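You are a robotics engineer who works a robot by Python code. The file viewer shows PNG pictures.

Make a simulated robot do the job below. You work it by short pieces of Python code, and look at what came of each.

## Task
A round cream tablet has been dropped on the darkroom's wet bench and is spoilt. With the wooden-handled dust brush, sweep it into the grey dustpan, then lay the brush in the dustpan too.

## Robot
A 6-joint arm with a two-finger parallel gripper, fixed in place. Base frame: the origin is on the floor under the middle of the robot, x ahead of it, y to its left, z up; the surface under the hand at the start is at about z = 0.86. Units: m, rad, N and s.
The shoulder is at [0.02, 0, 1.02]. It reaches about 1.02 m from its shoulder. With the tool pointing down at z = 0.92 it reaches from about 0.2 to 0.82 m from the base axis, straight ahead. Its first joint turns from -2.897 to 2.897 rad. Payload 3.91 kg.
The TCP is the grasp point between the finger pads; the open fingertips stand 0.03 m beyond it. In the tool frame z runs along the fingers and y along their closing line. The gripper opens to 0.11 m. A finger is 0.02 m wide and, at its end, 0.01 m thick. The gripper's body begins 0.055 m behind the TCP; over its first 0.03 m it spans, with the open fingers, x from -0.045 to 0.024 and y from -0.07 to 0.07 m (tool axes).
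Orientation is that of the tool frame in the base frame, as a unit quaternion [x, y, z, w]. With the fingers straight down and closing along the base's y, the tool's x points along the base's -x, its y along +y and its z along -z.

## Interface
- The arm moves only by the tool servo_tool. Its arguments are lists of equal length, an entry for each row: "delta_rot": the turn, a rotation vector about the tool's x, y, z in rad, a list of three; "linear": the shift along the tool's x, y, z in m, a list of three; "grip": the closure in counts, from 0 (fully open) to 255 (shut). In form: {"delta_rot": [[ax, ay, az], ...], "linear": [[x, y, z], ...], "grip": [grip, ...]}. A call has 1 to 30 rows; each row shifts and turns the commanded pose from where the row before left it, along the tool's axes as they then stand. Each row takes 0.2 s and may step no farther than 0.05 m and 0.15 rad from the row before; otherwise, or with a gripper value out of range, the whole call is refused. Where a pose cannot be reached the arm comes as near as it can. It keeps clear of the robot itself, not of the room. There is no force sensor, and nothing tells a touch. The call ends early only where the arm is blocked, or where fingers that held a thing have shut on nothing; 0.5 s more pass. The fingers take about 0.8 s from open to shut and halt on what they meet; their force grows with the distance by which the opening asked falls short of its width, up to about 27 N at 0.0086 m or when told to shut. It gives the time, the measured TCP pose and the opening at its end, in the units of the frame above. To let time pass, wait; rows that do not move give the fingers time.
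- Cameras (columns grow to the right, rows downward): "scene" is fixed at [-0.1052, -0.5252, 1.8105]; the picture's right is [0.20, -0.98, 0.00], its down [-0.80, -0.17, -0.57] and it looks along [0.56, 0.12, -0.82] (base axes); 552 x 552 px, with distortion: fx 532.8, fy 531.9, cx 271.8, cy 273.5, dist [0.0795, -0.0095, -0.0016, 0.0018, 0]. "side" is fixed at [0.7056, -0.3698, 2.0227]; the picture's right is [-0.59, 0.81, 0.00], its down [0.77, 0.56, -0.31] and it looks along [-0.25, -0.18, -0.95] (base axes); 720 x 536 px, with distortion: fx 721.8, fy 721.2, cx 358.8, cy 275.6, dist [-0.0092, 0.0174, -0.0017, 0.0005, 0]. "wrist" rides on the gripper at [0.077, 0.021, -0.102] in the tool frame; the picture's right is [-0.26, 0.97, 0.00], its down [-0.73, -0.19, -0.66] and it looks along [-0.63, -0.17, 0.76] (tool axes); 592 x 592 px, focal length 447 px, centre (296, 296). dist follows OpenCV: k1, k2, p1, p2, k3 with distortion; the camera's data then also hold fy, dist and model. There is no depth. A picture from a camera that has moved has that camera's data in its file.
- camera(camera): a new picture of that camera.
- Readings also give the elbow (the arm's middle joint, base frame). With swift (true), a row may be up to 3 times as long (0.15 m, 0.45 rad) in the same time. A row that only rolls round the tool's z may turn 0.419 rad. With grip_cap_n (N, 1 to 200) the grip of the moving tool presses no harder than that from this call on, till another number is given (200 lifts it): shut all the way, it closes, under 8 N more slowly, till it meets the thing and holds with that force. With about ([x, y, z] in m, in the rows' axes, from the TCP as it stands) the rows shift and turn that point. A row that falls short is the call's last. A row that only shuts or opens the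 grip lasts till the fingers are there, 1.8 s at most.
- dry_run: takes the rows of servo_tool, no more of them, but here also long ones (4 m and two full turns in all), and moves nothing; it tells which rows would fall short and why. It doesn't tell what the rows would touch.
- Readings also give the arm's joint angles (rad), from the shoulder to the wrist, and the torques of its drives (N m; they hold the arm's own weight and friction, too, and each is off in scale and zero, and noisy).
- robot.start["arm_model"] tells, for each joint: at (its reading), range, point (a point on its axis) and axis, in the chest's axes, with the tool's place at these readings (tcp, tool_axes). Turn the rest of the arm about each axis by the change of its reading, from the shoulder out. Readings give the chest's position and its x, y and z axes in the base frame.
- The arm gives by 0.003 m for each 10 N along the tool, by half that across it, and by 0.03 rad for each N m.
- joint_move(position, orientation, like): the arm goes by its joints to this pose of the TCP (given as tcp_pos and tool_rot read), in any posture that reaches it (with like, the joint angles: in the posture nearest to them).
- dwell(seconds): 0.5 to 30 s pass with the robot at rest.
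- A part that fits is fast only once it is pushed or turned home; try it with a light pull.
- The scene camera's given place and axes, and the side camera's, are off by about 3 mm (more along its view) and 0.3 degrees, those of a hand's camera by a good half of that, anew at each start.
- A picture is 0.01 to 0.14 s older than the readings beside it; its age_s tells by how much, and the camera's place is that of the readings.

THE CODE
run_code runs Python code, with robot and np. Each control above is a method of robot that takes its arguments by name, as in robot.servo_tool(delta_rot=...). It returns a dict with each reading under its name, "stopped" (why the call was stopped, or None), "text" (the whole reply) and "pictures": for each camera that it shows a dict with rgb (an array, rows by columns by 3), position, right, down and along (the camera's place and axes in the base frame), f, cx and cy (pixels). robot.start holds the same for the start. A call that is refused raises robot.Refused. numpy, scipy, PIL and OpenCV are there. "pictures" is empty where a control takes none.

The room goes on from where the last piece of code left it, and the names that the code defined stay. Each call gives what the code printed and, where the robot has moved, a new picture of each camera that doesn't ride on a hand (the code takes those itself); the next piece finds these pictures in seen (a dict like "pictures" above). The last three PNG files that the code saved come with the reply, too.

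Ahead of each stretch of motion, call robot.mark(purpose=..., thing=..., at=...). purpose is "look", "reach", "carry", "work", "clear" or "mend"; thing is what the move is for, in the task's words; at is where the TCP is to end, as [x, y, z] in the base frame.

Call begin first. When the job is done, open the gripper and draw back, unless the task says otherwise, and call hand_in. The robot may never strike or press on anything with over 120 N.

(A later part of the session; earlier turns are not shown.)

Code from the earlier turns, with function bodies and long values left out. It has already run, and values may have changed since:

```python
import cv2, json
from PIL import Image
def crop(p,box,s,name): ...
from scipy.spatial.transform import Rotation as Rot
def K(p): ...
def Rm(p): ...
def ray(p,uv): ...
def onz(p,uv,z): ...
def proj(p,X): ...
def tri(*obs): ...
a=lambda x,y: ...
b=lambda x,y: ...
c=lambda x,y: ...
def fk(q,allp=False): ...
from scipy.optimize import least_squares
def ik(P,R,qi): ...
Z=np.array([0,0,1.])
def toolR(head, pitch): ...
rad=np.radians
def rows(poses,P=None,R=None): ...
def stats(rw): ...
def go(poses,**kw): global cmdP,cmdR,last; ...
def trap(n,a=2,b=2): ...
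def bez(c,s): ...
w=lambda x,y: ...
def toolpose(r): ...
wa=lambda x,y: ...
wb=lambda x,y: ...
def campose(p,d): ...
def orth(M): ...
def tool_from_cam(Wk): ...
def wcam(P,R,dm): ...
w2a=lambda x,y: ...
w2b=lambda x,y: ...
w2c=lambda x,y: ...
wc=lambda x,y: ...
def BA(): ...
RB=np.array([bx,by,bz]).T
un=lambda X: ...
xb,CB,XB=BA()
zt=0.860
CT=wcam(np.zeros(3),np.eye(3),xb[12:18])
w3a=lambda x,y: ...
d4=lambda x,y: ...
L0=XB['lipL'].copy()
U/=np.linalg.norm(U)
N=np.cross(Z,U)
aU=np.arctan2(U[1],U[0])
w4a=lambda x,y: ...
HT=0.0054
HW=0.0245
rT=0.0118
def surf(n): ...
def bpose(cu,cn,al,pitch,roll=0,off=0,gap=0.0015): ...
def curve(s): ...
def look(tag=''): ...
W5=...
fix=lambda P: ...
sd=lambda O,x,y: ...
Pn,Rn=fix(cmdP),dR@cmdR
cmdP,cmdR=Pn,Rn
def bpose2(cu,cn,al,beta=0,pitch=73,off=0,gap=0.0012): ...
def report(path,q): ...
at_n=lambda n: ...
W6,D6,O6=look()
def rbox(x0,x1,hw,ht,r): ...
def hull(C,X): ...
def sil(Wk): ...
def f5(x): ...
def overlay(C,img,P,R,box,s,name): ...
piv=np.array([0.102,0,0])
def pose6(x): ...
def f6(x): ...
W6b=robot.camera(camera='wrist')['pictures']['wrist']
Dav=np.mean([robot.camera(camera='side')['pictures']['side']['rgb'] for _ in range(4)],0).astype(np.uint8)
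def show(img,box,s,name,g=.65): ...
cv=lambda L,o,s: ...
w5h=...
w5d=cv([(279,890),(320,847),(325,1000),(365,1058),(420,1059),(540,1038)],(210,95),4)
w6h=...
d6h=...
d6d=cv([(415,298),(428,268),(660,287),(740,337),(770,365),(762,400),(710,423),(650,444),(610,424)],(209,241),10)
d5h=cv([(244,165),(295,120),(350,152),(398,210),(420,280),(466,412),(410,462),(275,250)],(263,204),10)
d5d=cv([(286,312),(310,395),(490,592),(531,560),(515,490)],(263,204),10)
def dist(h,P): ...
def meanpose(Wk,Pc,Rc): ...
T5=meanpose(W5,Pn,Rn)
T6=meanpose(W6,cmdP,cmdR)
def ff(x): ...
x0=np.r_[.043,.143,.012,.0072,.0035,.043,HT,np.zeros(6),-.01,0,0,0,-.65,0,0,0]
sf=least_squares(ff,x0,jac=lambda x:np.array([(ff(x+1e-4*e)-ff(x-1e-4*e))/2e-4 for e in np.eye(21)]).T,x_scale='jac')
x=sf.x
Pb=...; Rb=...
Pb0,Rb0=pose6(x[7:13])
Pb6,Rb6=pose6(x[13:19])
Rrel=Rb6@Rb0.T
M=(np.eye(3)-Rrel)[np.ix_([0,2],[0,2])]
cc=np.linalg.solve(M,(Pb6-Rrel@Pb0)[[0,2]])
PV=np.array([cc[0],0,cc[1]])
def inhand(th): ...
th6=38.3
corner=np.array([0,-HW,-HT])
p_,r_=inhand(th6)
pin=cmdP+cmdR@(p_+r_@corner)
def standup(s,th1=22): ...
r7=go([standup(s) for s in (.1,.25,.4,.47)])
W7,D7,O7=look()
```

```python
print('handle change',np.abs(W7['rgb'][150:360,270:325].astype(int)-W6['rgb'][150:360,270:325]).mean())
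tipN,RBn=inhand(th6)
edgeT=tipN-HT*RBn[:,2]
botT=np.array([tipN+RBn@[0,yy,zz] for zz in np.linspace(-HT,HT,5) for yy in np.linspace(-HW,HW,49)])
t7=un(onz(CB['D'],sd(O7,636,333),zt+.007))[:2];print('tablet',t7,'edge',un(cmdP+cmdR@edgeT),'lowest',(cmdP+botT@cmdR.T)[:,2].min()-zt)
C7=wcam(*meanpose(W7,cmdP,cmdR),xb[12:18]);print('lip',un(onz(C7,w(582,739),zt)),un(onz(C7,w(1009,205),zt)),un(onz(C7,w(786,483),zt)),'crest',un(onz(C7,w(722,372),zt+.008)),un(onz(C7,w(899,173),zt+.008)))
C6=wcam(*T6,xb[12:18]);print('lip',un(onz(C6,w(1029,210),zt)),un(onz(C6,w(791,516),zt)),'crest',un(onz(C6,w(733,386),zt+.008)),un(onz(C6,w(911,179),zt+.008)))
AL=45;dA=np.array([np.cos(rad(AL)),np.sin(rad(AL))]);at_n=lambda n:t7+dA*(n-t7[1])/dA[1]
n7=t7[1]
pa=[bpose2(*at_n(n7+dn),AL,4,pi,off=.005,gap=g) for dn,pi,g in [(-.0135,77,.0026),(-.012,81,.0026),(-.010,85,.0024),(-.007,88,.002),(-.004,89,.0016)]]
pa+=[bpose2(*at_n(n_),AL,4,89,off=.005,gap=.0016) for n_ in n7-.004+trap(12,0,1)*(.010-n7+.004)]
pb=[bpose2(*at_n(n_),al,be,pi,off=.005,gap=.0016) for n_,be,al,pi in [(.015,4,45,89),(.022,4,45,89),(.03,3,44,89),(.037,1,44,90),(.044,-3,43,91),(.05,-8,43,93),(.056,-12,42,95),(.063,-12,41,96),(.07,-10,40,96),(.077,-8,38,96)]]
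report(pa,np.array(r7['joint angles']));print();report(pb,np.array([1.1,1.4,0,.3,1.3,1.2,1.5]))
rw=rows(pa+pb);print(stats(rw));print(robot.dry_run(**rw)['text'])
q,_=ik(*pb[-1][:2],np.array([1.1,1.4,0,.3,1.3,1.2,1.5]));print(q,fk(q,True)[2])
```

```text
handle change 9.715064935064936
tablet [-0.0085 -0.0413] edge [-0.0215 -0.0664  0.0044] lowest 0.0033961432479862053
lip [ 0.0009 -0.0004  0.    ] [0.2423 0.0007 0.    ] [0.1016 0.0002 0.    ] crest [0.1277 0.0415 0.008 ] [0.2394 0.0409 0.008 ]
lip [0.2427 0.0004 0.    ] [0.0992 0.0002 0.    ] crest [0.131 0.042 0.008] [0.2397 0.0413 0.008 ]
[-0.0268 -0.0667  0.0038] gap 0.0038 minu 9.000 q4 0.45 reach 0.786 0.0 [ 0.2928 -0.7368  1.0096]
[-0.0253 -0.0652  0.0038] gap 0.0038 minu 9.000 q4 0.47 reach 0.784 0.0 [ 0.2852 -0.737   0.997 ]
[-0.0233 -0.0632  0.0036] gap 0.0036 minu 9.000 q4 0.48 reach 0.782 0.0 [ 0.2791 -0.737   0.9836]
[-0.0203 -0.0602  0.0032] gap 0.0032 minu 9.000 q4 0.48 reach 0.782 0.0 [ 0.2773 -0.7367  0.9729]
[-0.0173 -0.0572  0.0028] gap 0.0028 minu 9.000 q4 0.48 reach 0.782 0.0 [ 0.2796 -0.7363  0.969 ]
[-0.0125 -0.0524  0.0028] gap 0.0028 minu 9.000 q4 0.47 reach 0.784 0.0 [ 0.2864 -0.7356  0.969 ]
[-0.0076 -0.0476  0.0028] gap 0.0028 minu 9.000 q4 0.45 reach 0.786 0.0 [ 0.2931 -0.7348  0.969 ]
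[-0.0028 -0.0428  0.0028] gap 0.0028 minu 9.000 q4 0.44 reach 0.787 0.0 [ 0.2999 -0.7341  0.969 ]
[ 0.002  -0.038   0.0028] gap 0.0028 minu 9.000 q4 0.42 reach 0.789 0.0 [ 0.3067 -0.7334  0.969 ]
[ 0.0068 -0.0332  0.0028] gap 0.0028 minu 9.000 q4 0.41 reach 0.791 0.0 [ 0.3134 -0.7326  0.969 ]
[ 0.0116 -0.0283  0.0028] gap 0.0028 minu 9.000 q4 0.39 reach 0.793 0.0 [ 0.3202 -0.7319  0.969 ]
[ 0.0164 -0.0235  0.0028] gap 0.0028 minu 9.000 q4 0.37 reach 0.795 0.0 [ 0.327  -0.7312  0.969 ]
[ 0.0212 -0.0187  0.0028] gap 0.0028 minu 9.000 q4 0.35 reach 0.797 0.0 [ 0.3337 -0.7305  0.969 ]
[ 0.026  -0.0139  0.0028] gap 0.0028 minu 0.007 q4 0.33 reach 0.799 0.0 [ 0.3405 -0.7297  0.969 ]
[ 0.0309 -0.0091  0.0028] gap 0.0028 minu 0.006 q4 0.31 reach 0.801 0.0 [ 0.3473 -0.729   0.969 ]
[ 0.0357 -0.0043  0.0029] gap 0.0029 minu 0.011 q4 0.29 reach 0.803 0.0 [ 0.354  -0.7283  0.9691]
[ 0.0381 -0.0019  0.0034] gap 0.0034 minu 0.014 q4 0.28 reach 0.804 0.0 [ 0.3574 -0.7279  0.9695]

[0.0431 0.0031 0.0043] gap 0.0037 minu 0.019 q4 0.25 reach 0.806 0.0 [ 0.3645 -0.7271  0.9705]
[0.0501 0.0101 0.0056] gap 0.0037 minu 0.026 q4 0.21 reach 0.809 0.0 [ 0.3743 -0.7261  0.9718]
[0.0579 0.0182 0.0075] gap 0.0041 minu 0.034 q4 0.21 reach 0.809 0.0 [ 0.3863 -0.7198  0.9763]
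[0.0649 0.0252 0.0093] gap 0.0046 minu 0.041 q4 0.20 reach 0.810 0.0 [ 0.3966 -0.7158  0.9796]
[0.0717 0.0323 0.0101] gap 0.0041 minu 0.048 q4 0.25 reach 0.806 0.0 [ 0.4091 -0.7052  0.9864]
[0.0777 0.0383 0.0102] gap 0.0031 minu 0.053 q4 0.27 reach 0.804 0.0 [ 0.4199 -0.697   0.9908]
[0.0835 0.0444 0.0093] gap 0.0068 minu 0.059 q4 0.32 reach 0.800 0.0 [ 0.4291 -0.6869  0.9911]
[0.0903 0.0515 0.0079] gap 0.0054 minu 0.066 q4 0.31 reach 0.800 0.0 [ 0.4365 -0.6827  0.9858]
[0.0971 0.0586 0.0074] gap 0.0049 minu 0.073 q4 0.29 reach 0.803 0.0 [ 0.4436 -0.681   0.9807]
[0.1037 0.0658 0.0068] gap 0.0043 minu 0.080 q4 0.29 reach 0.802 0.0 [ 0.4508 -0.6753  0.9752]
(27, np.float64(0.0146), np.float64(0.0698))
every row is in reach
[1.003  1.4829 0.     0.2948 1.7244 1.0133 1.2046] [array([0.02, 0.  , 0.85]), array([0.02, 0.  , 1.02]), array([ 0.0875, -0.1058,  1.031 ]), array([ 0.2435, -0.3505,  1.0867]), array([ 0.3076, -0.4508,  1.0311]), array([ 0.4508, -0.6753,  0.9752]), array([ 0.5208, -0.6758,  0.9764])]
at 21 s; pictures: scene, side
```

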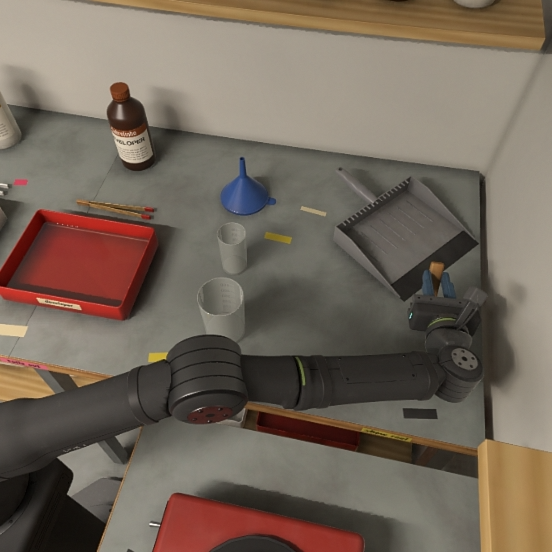

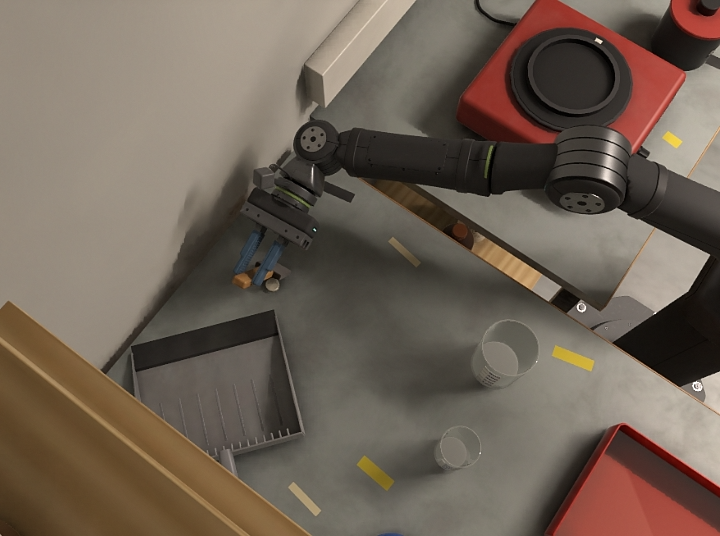

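```python
for h in (.001,.002,.003,.004): print(h,un(onz(C7,w(572,131),zt+h)),un(onz(C7,w(892,176),zt+h)))
OFF=.006
pa=[bpose2(*at_n(n7+dn),AL,4,pi,off=o_,gap=g) for dn,pi,g,o_ in [(-.0102,77,.003,.008),(-.009,81,.0026,.0075),(-.0075,85,.0022,.007),(-.0055,88,.0018,.0065),(-.003,89,.0017,OFF)]]
pa+=[bpose2(*at_n(n_),AL,4,89,off=OFF,gap=.0017) for n_ in n7-.003+trap(11,0,1)*(.006-n7+.003)]
robot.mark(purpose='work',thing='cream tablet, swept into the grey dustpan with the brush',at=pb[-1][0].tolist())
r8=go(pa);W8,D8,O8=look()
```

```text
0.001 [0.2433 0.2164 0.001 ] [0.2466 0.0481 0.001 ]
0.002 [0.242  0.2148 0.002 ] [0.2452 0.0473 0.002 ]
0.003 [0.2407 0.2132 0.003 ] [0.2439 0.0465 0.003 ]
0.004 [0.2393 0.2116 0.004 ] [0.2425 0.0457 0.004 ]
time: 24.3
tcp_pos: [0.5557, -0.7068, 0.9764]
tool_rot: [0.697, 0.02, 0.715, -0.055]
finger_gap: 0.0228
joint angles: [1.143, 1.492, 0.0, 0.288, 1.669, 1.264, 1.389]
joint torques: [0.69, -35.09, 0.11, -8.76, 1.11, 0.09, 0.14]
elbow: [0.192, -0.3771, 1.0855]
joints allow a turn about the tool's z of: [1.571, -4.363]
chest position: [-0.0002, 0.0001, 1.0205]
chest axes: [[1.0, 0.0, 0.0], [0.0, 1.0, 0.0], [0.0, 0.0, 1.0]]
err [0.0001 0.0008 0.0008] [-0.0017  0.0037 -0.0017]
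side crop origin 192 251
edge cmd [ 0.0348 -0.0066  0.0029] meas [ 0.0378 -0.0073  0.003 ] fk [ 0.0348 -0.0062  0.0036]
at 24 s; pictures: scene, side, a.png, b.png
```

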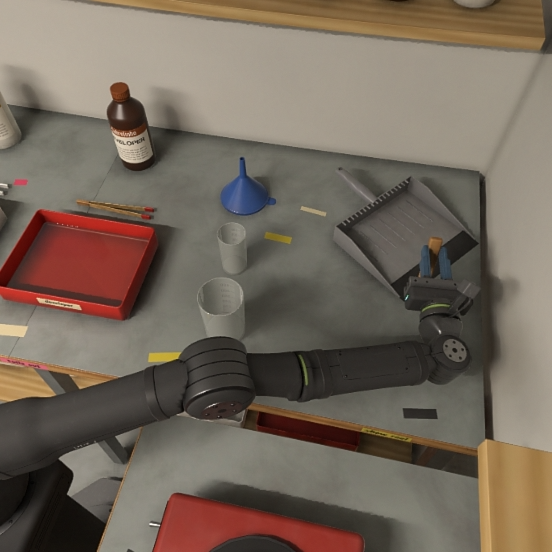

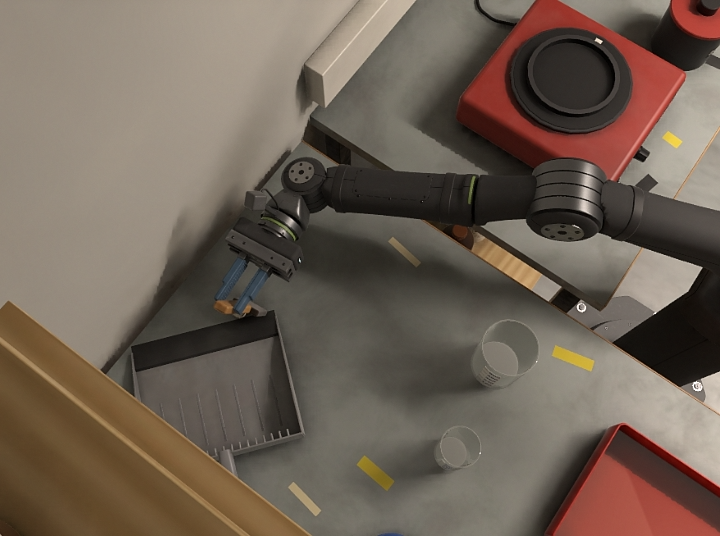

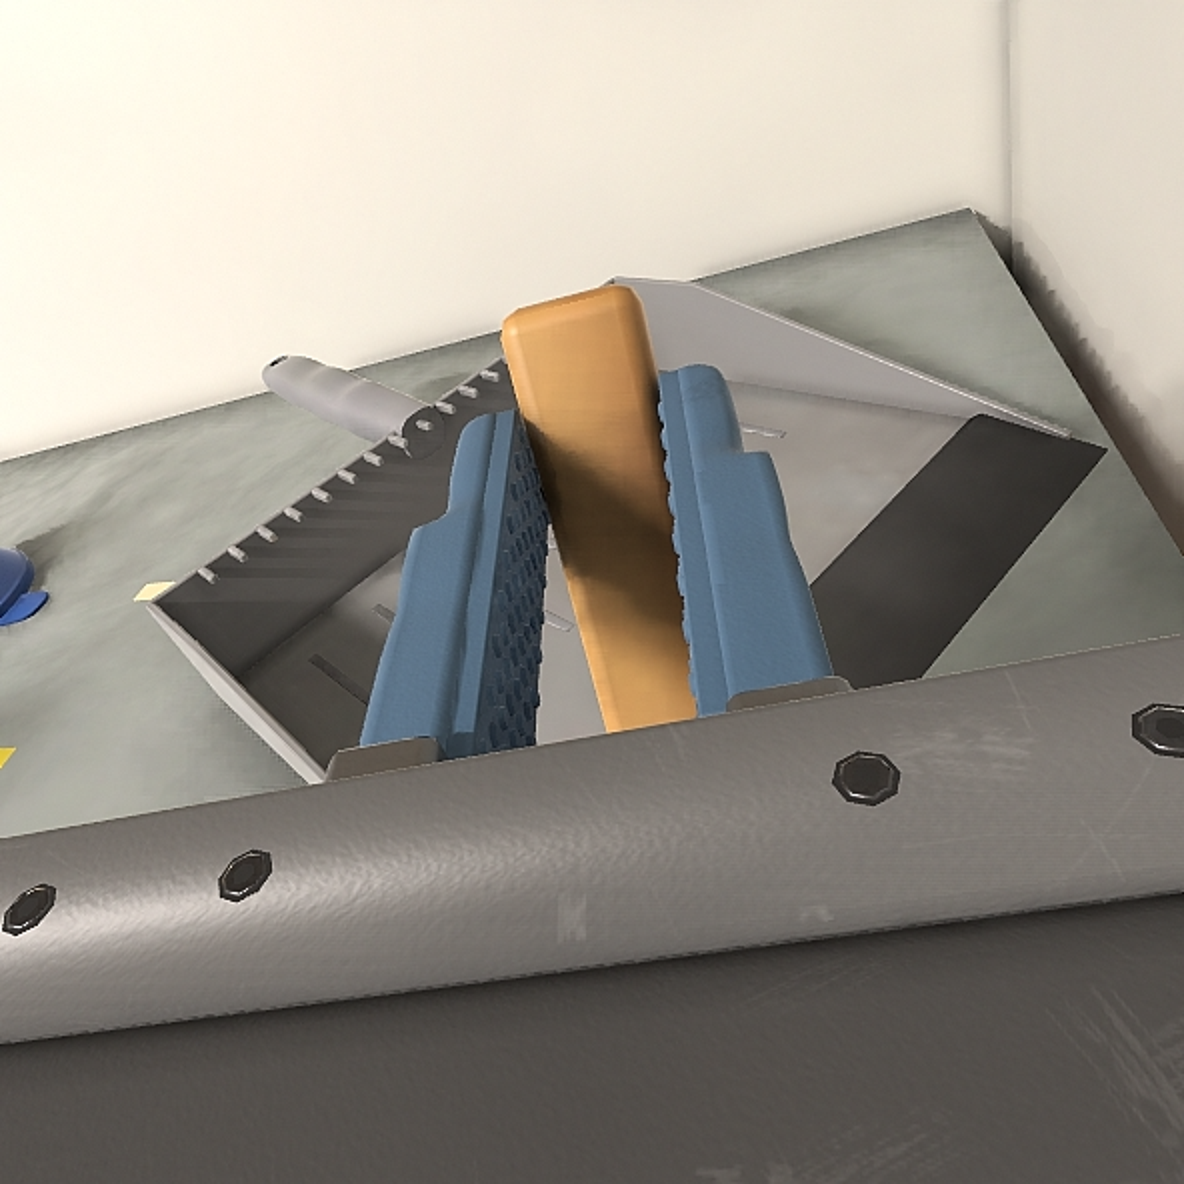

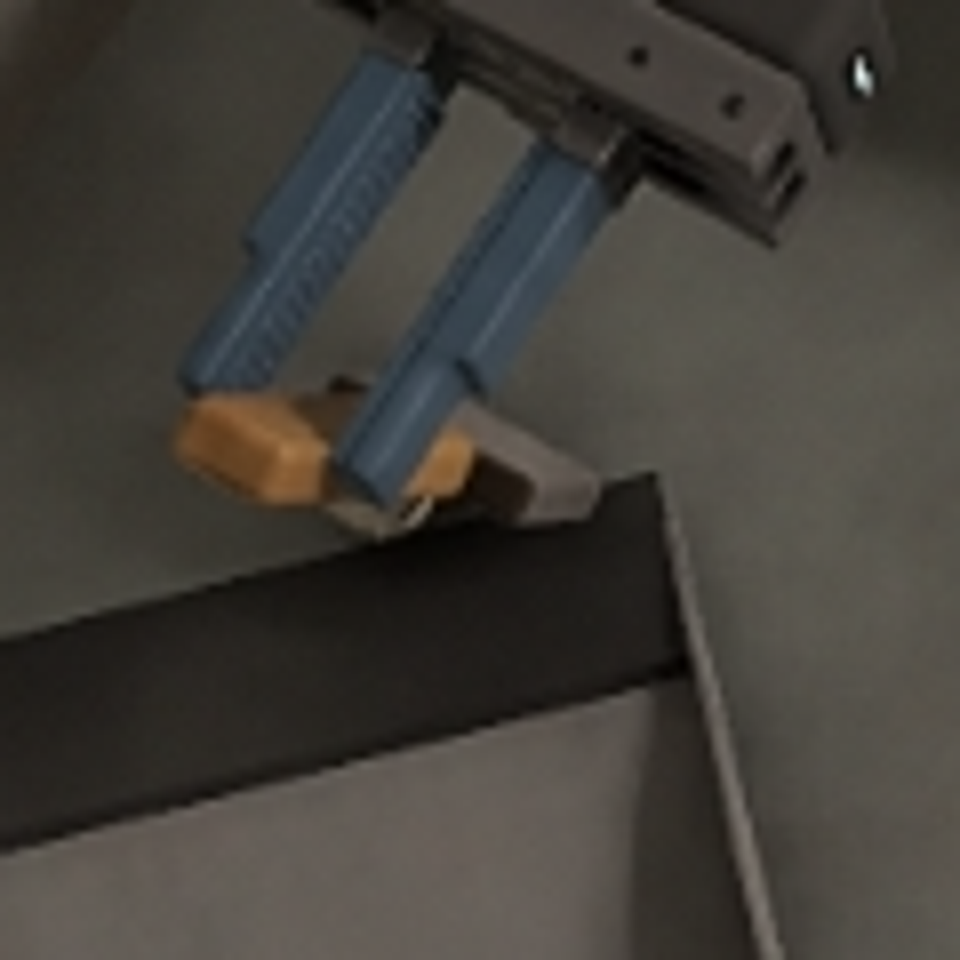

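```python
t8=un(onz(CB['D'],sd(O8,378,483),zt+.007))[:2];e8=un(cmdP+cmdR@edgeT);print(t8,e8)
def surf(n): return np.where(n<0,0,np.where(n<0.0435,np.minimum(n/0.042,1)*0.008,0.0035))
def Rsw(al,be,pi): return Rot.from_rotvec(U*rad(be)).as_matrix()@toolR(aU+rad(al),rad(pi))
wp_=lambda v:L0+v[0]*U+v[1]*N+v[2]*Z
leadT=edgeT+HW*RBn[:,1]     # front bottom corner at the left end
R1=Rsw(0,-3,85);print('lead offset',np.array([U,N,Z])@(R1@(leadT-edgeT)))
e9=np.array([t8[0]+.0028,t8[1]-rT-.007-HW,.0045])
path=[]
for s in trap(10,2,2):
    R=Rsw(45*(1-s),4-7*s,89-4*s);e=bez([e8,e8+[-.008,-.012,.018],e9+[-.006,-.001,.018],e9],s);path.append((wp_(e)-R@edgeT,R,255))
    B=np.array([un(x_) for x_ in path[-1][0]+botT@R.T]);d_=np.linalg.norm(B[:,:2]-t8,axis=1);print(e,'dist to tablet',(d_.min()-rT).round(4),'z',B[d_.argmin(),2].round(4),'min gap',(B[:,2]-surf(B[:,1])).min().round(4))
rw=rows(path);print(stats(rw));dr=robot.dry_run(**rw)['text'];print(dr)
if 'every row' in dr and abs(t8[0]-.056)<.008:
    robot.mark(purpose='mend',thing='dust brush, set square behind the tablet that slid along the lip',at=path[-1][0].tolist())
    r9=go(path);W9,D9,O9=look()
```

```text
[ 0.0553 -0.0104] [ 0.0348 -0.0066  0.0029]
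lead offset [ 0.      0.0245 -0.0013]
[ 0.034  -0.0082  0.0051] dist to tablet 0.0022 z 0.0043 min gap 0.0039
[ 0.0332 -0.0121  0.0089] dist to tablet 0.0063 z 0.0084 min gap 0.0079
[ 0.0342 -0.0192  0.0133] dist to tablet 0.0106 z 0.0131 min gap 0.0125
[ 0.0371 -0.027   0.0161] dist to tablet 0.0121 z 0.0162 min gap 0.0155
[ 0.0412 -0.035   0.0172] dist to tablet 0.0106 z 0.0173 min gap 0.017
[ 0.0459 -0.0424  0.0167] dist to tablet 0.0067 z 0.0165 min gap 0.0165
[ 0.0508 -0.0485  0.0144] dist to tablet 0.005 z 0.0139 min gap 0.0139
[ 0.055  -0.0525  0.0103] dist to tablet 0.0061 z 0.0094 min gap 0.0094
[ 0.0572 -0.0537  0.0066] dist to tablet 0.007 z 0.0055 min gap 0.0055
[ 0.0581 -0.0537  0.0045] dist to tablet 0.007 z 0.0044 min gap 0.0032
(10, np.float64(0.009), np.float64(0.1005))
every row is in reach
time: 26.8
tcp_pos: [0.5576, -0.7576, 0.9765]
tool_rot: [0.703, -0.229, 0.629, 0.242]
finger_gap: 0.0228
joint angles: [1.03, 1.223, 0.0, 0.785, 2.32, 0.48, 0.679]
joint torques: [0.91, -32.86, 0.2, -8.97, 0.34, 0.66, 0.17]
elbow: [0.2167, -0.3306, 1.1918]
joints allow a turn about the tool's z of: [2.269, -3.665]
chest position: [-0.0002, 0.0001, 1.0205]
chest axes: [[1.0, 0.0, 0.0], [0.0, 1.0, 0.0], [0.0, 0.0, 1.0]]
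err [0.0005 0.0018 0.0004] [0.0035 0.004  0.0003]
side crop origin 172 228
edge cmd [ 0.0581 -0.0537  0.0045] meas [ 0.0568 -0.0526  0.0044] fk [ 0.0565 -0.0531  0.0047]
at 27 s; pictures: scene, side, a.png, b.png
```

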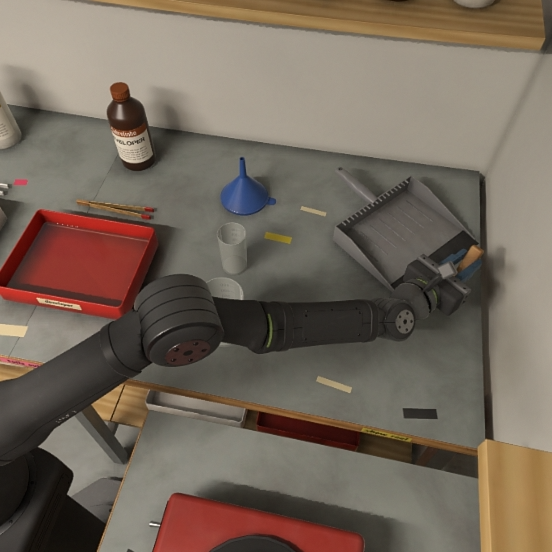

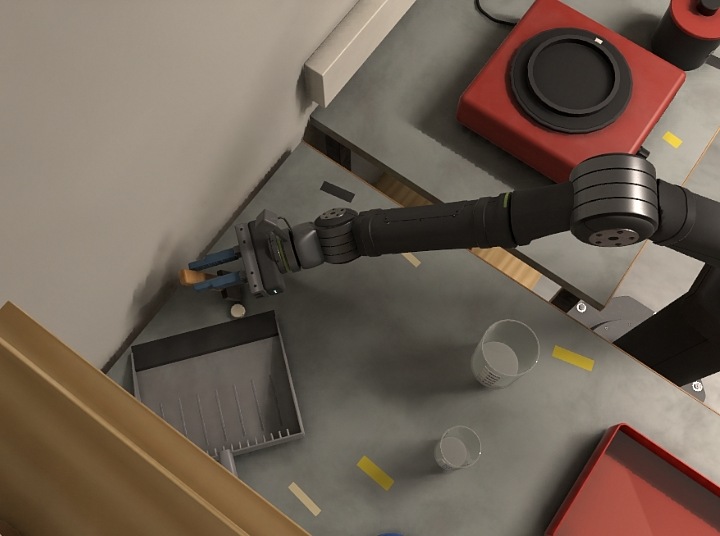

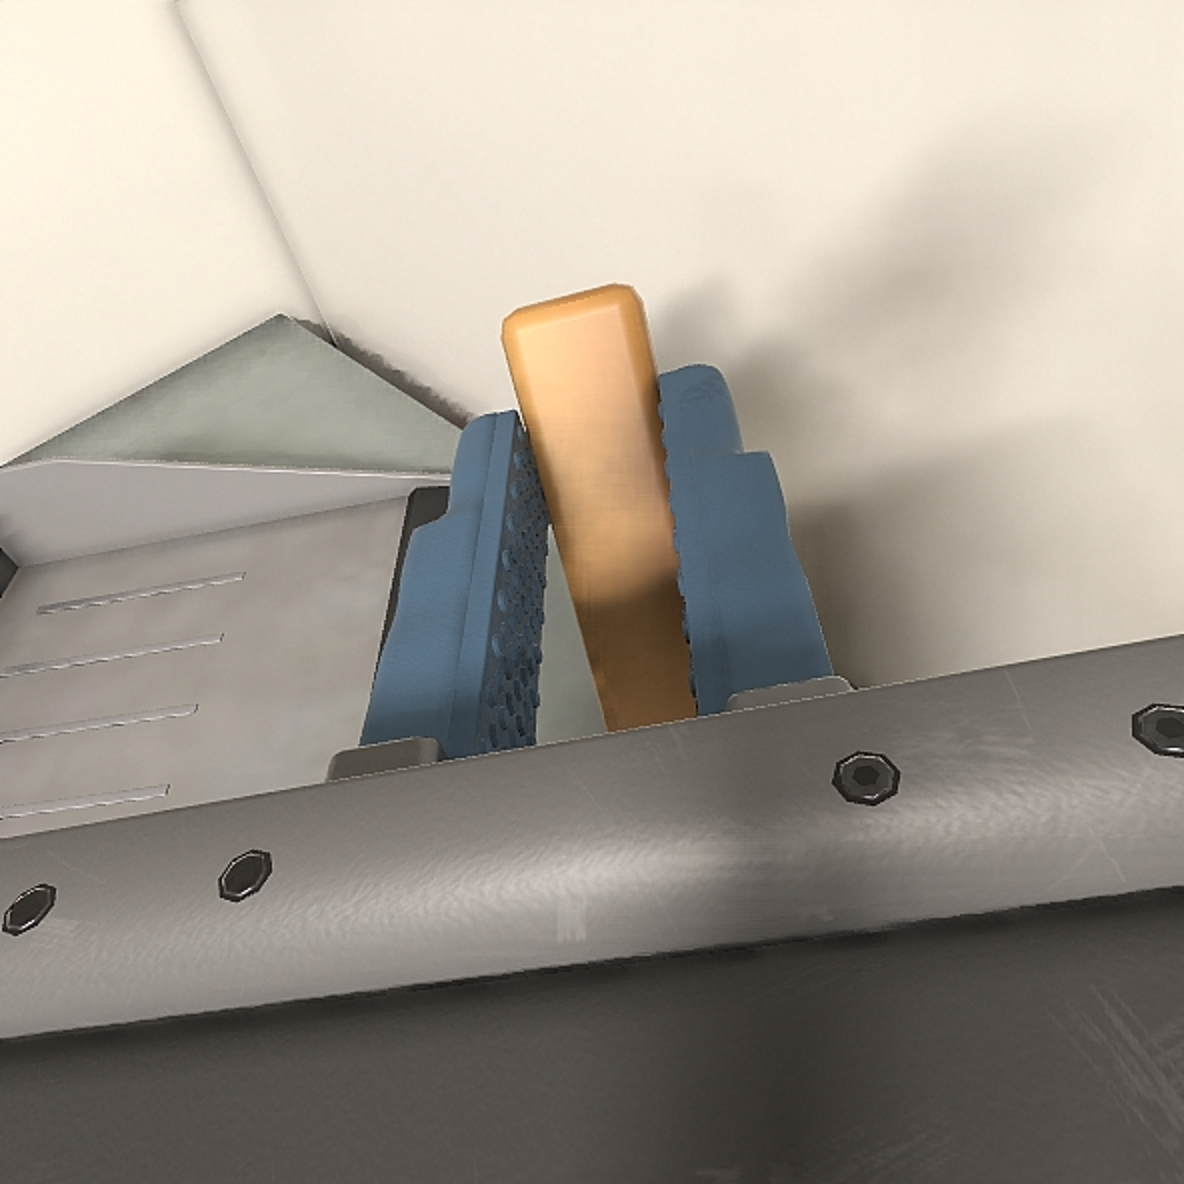

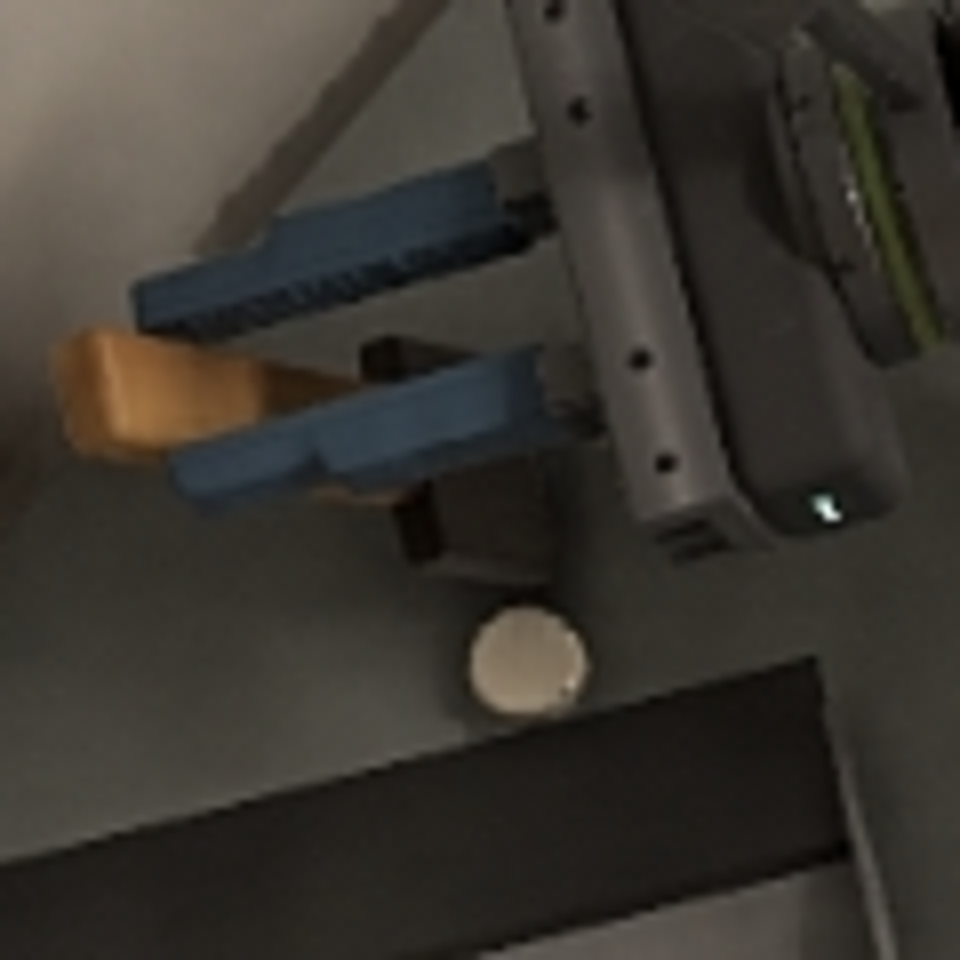

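```python
def sideavg(n=4): return np.mean([robot.camera(camera='side')['pictures']['side']['rgb'] for _ in range(n)],0)
A9=sideavg()
def tabcen(A,uv):
    u,v=np.round(uv).astype(int);p=A[v-11:v+12,u-11:u+12,0];p=cv2.resize(p,None,fx=8,fy=8,interpolation=cv2.INTER_CUBIC);th=(np.median(p[72:112,72:112])+np.percentile(p,35))/2
    n_,lab=cv2.connectedComponents((p>th).astype(np.uint8));m=lab==lab[92,92];yy,xx=np.nonzero(m);return np.array([u-11+(xx.mean()+.5)/8-.5,v-11+(yy.mean()+.5)/8-.5]),np.sqrt(m.sum()/np.pi)/8
uv,rr=tabcen(A9,sd(O9,528,660));t9=un(onz(CB['D'],uv,zt+.0065));print(t9,rr)
T9=meanpose(W9,cmdP,cmdR)
img=np.clip(A9*2,0,255).astype(np.uint8)
overlay(CB['D'],img,T9[0]+T9[1]@tipN,T9[1]@RBn,(172,258,262,328),12,'a.png')
show(img,(207,278,257,328),20,'b.png',.7)
```

```text
[ 0.0572 -0.0117  0.0065] 6.956153843318002
at 27 s; pictures: a.png, b.png
```

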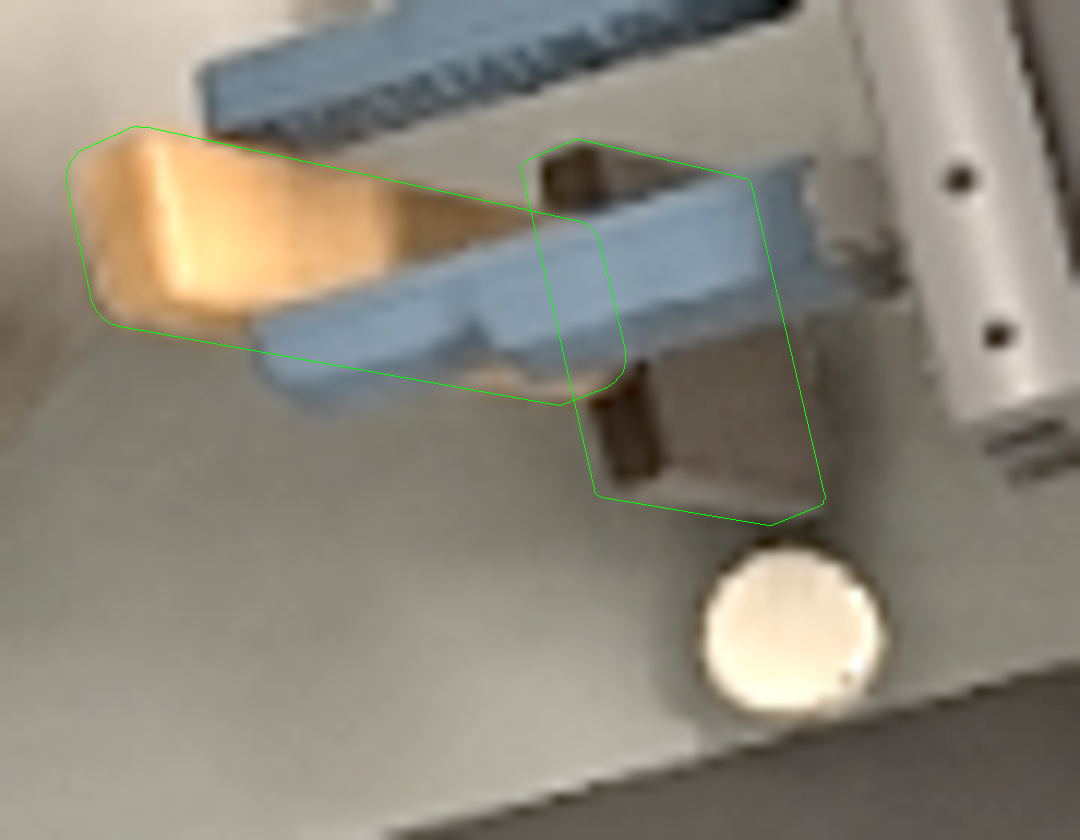

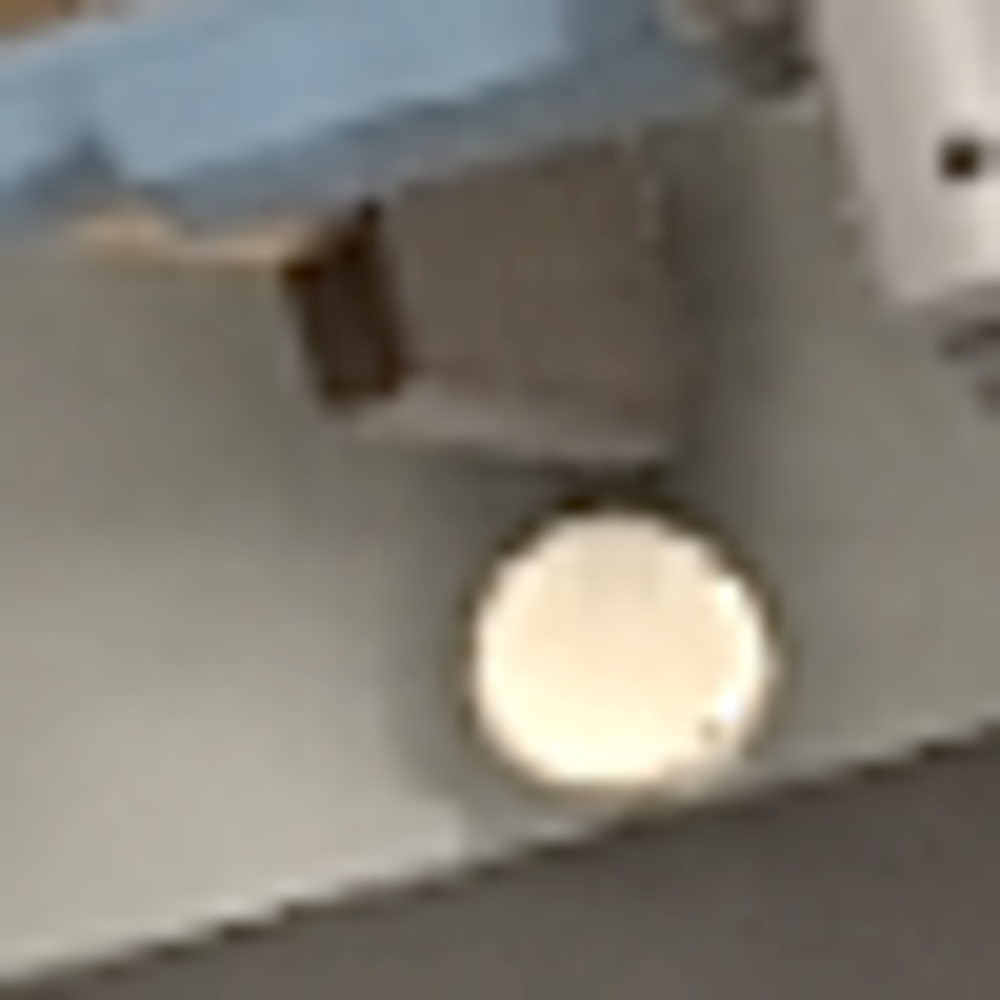

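```python
def lpose(u,n,be=-3,pi=85,gap=.0017,al=0):
    R=Rsw(al,be,pi);P=wp_([u,n,0])-R@leadT
    B=P+botT@R.T; cl=B[:,2]-zt-surf((B-L0)@N+0.001)
    return P+Z*(gap-cl.min()),R,255
uL=.0618
path=[lpose(uL-.0005,-.0275,gap=.0022),lpose(uL,-.021),lpose(uL,-.012),lpose(uL,-.0075)]
robot.mark(purpose='work',thing='cream tablet, swept over the lip into the grey dustpan',at=lpose(uL,.07,-10)[0].tolist())
r10=go(path);W10,D10,O10=look()
```

```text
time: 27.8
tcp_pos: [0.5749, -0.7457, 0.9755]
tool_rot: [0.702, -0.229, 0.629, 0.242]
finger_gap: 0.0228
joint angles: [1.0, 1.22, 0.0, 0.794, 2.375, 0.464, 0.628]
joint torques: [0.61, -32.31, 0.2, -8.95, 0.24, 0.84, 0.25]
elbow: [0.2281, -0.3257, 1.1911]
joints allow a turn about the tool's z of: [2.269, -3.665]
chest position: [-0.0002, 0.0001, 1.0205]
chest axes: [[1.0, 0.0, 0.0], [0.0, 1.0, 0.0], [0.0, 0.0, 1.0]]
err [ 0.0013 -0.0009  0.001 ] [ 0.003   0.0028 -0.0001]
side crop origin 173 240
edge cmd [ 0.0618 -0.032   0.003 ] meas [ 0.0636 -0.0329  0.0045] fk [ 0.0619 -0.0319  0.0034]
at 28 s; pictures: scene, side, a.png, b.png
```

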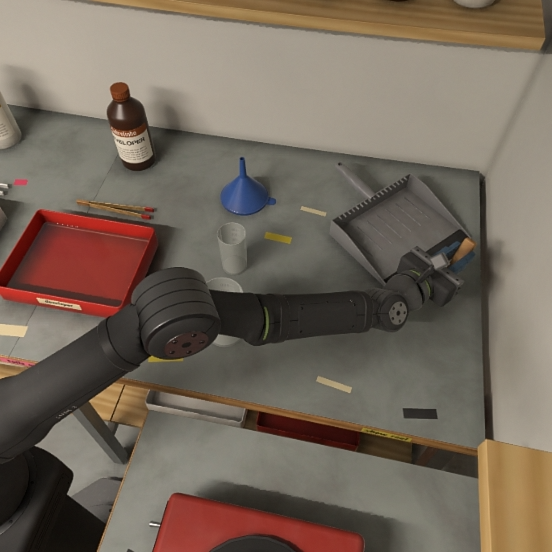

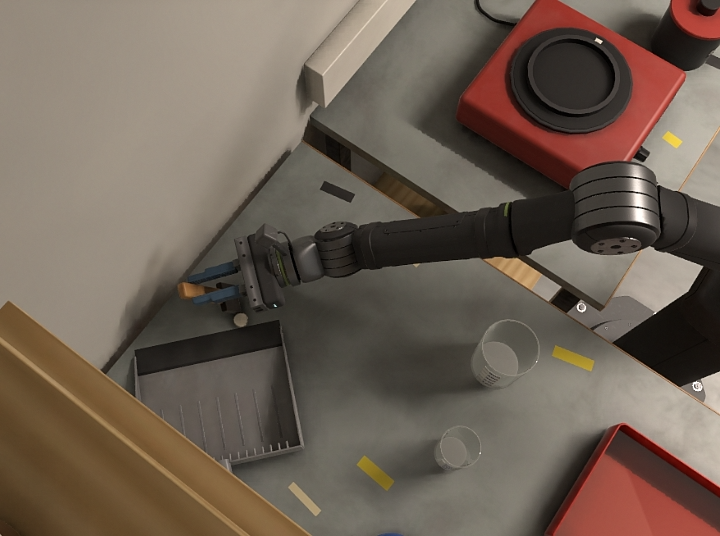

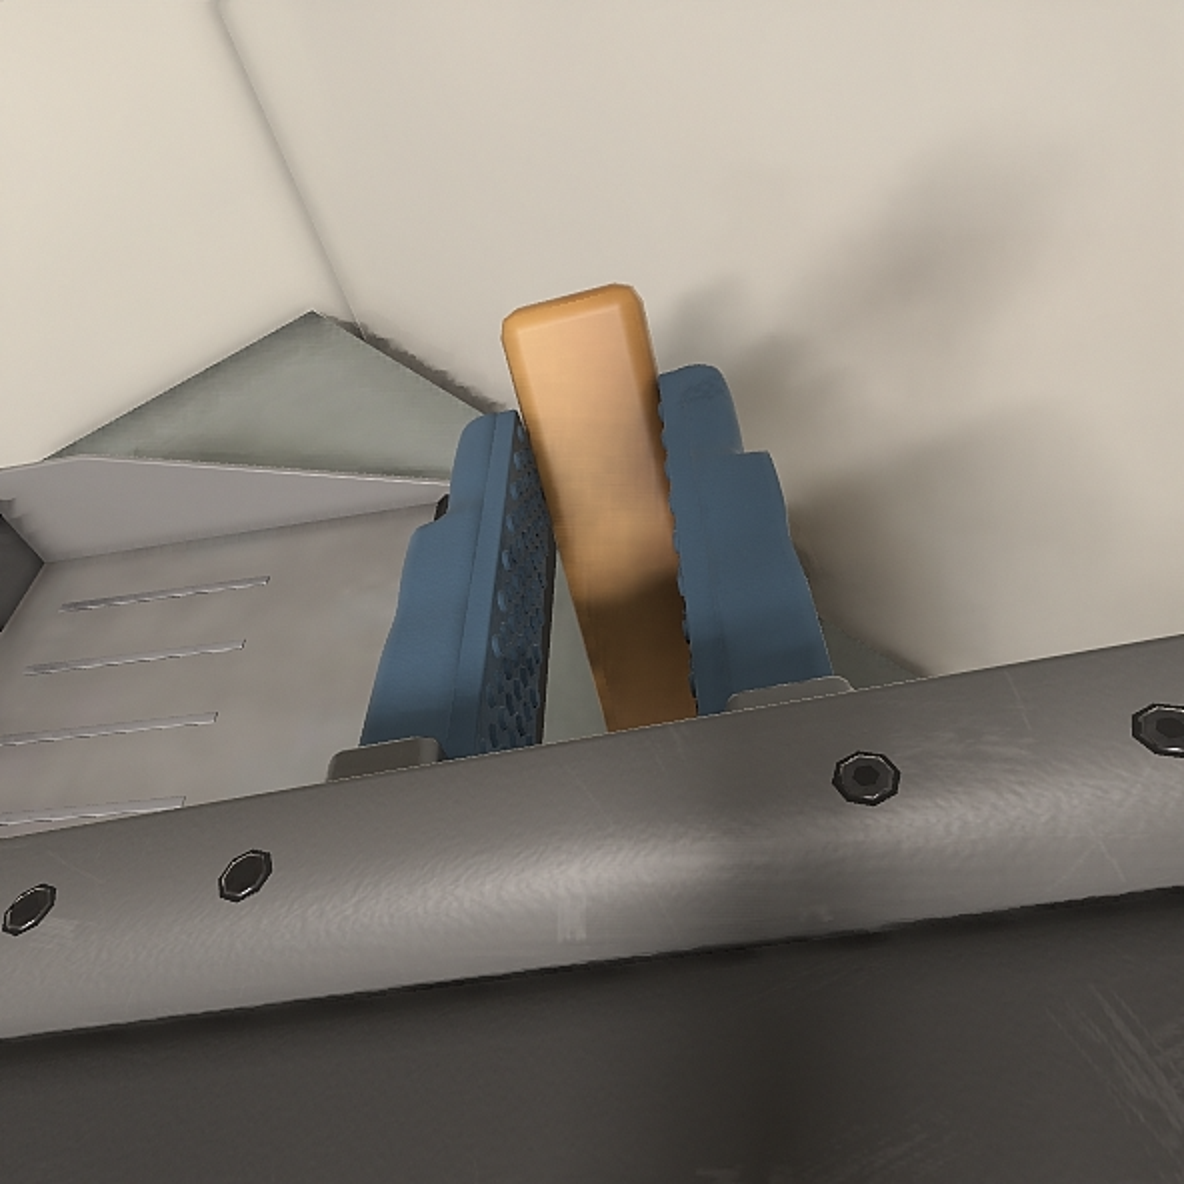

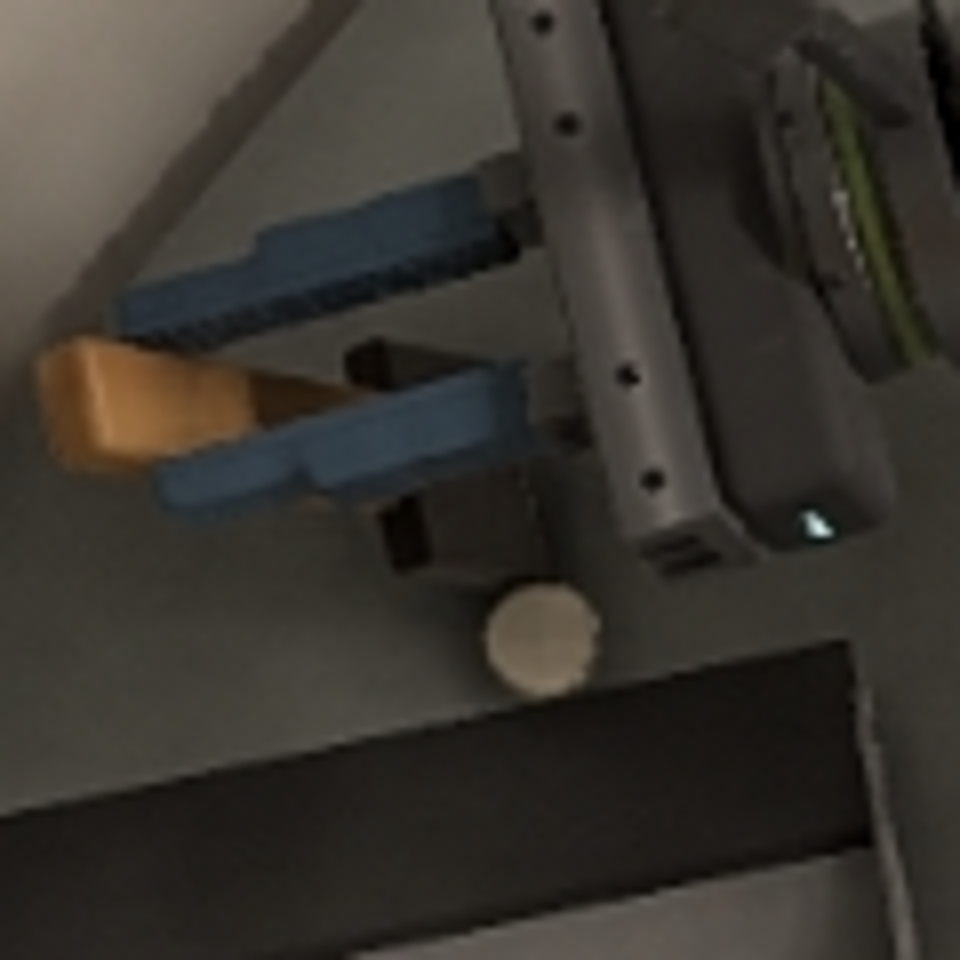

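```python
A10=sideavg()
def lipfit(A,pL,pR,f0=.03,f1=.97):
    pL,pR=np.array(pL,float),np.array(pR,float);d=(pR-pL)/np.linalg.norm(pR-pL);nn=np.array([-d[1],d[0]]);g=A.mean(2).astype(np.float32);out=[]
    from scipy.ndimage import map_coordinates as mc
    for f in np.linspace(f0,f1,40):
        c_=pL+f*(pR-pL);ts=np.linspace(-3,3,61);v=mc(g,(c_[None]+ts[:,None]*nn)[:,::-1].T,order=3);i=np.abs(np.gradient(v)).argmax();out.append(un(onz(CB['D'],c_+ts[i]*nn,zt))[:2])
    out=np.array(out);k=np.polyfit(*out.T,1)
    for _ in range(3):
        r_=np.abs(np.polyval(k,out[:,0])-out[:,1]);m=r_<=np.percentile(r_,70);k=np.polyfit(*out[m].T,1)
    return k
print('before',lipfit(A9,(273.5,309.3),(130.5,346)));k10=lipfit(A10,(278.7,319.8),(133.5,350.5));print('now',k10,np.degrees(k10[0]))
print('corner',un(onz(CB['D'],sd(O10,850,641),zt)))
uv,rr=tabcen(A10,sd(O10,542,638));t10=un(onz(CB['D'],uv,zt+.0065));print(t10,rr)
C8=wcam(*tool_from_cam(W8),xb[12:18]);C9=wcam(*T9,xb[12:18])
print('wall corner',tri((C8,w(1012,262)),(C9,w(327,327))))
for C,uvs in ((C8,w(1010,100)),(C9,w(225,100)),(CB['S'],(521,100))):
    o,d=ray(C,uvs);print([ (o+d*(xx-o[0])/d[0]).round(4) for xx in (.955,.965,.975)])
show(W7['rgb'],(262,335,312,375),20,'a.png',1);show(W8['rgb'],(450,200,570,345),7,'b.png',1);show(A10.astype(np.uint8),(110,260,330,490),5,'c.png',.8)
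```

```text
before [-0.0031  0.0001]
now [-0.0505  0.0185] -2.894939589589483
corner [-0.005   0.0195 -0.    ]
[0.0559 0.0048 0.0065] 6.961514215419094
wall corner (array([ 0.9557, -0.8529,  0.8296]), [np.float64(0.0071), np.float64(0.0071)])
[array([ 0.955 , -0.8527,  0.9036]), array([ 0.965 , -0.8548,  0.9006]), array([ 0.975 , -0.857 ,  0.8977])]
[array([ 0.955 , -0.8549,  0.9582]), array([ 0.965 , -0.8579,  0.956 ]), array([ 0.975 , -0.8609,  0.9538])]
[array([ 0.955 , -0.8498,  1.0622]), array([ 0.965 , -0.8528,  1.0552]), array([ 0.975 , -0.8559,  1.0482])]
at 28 s; pictures: a.png, b.png, c.png
```

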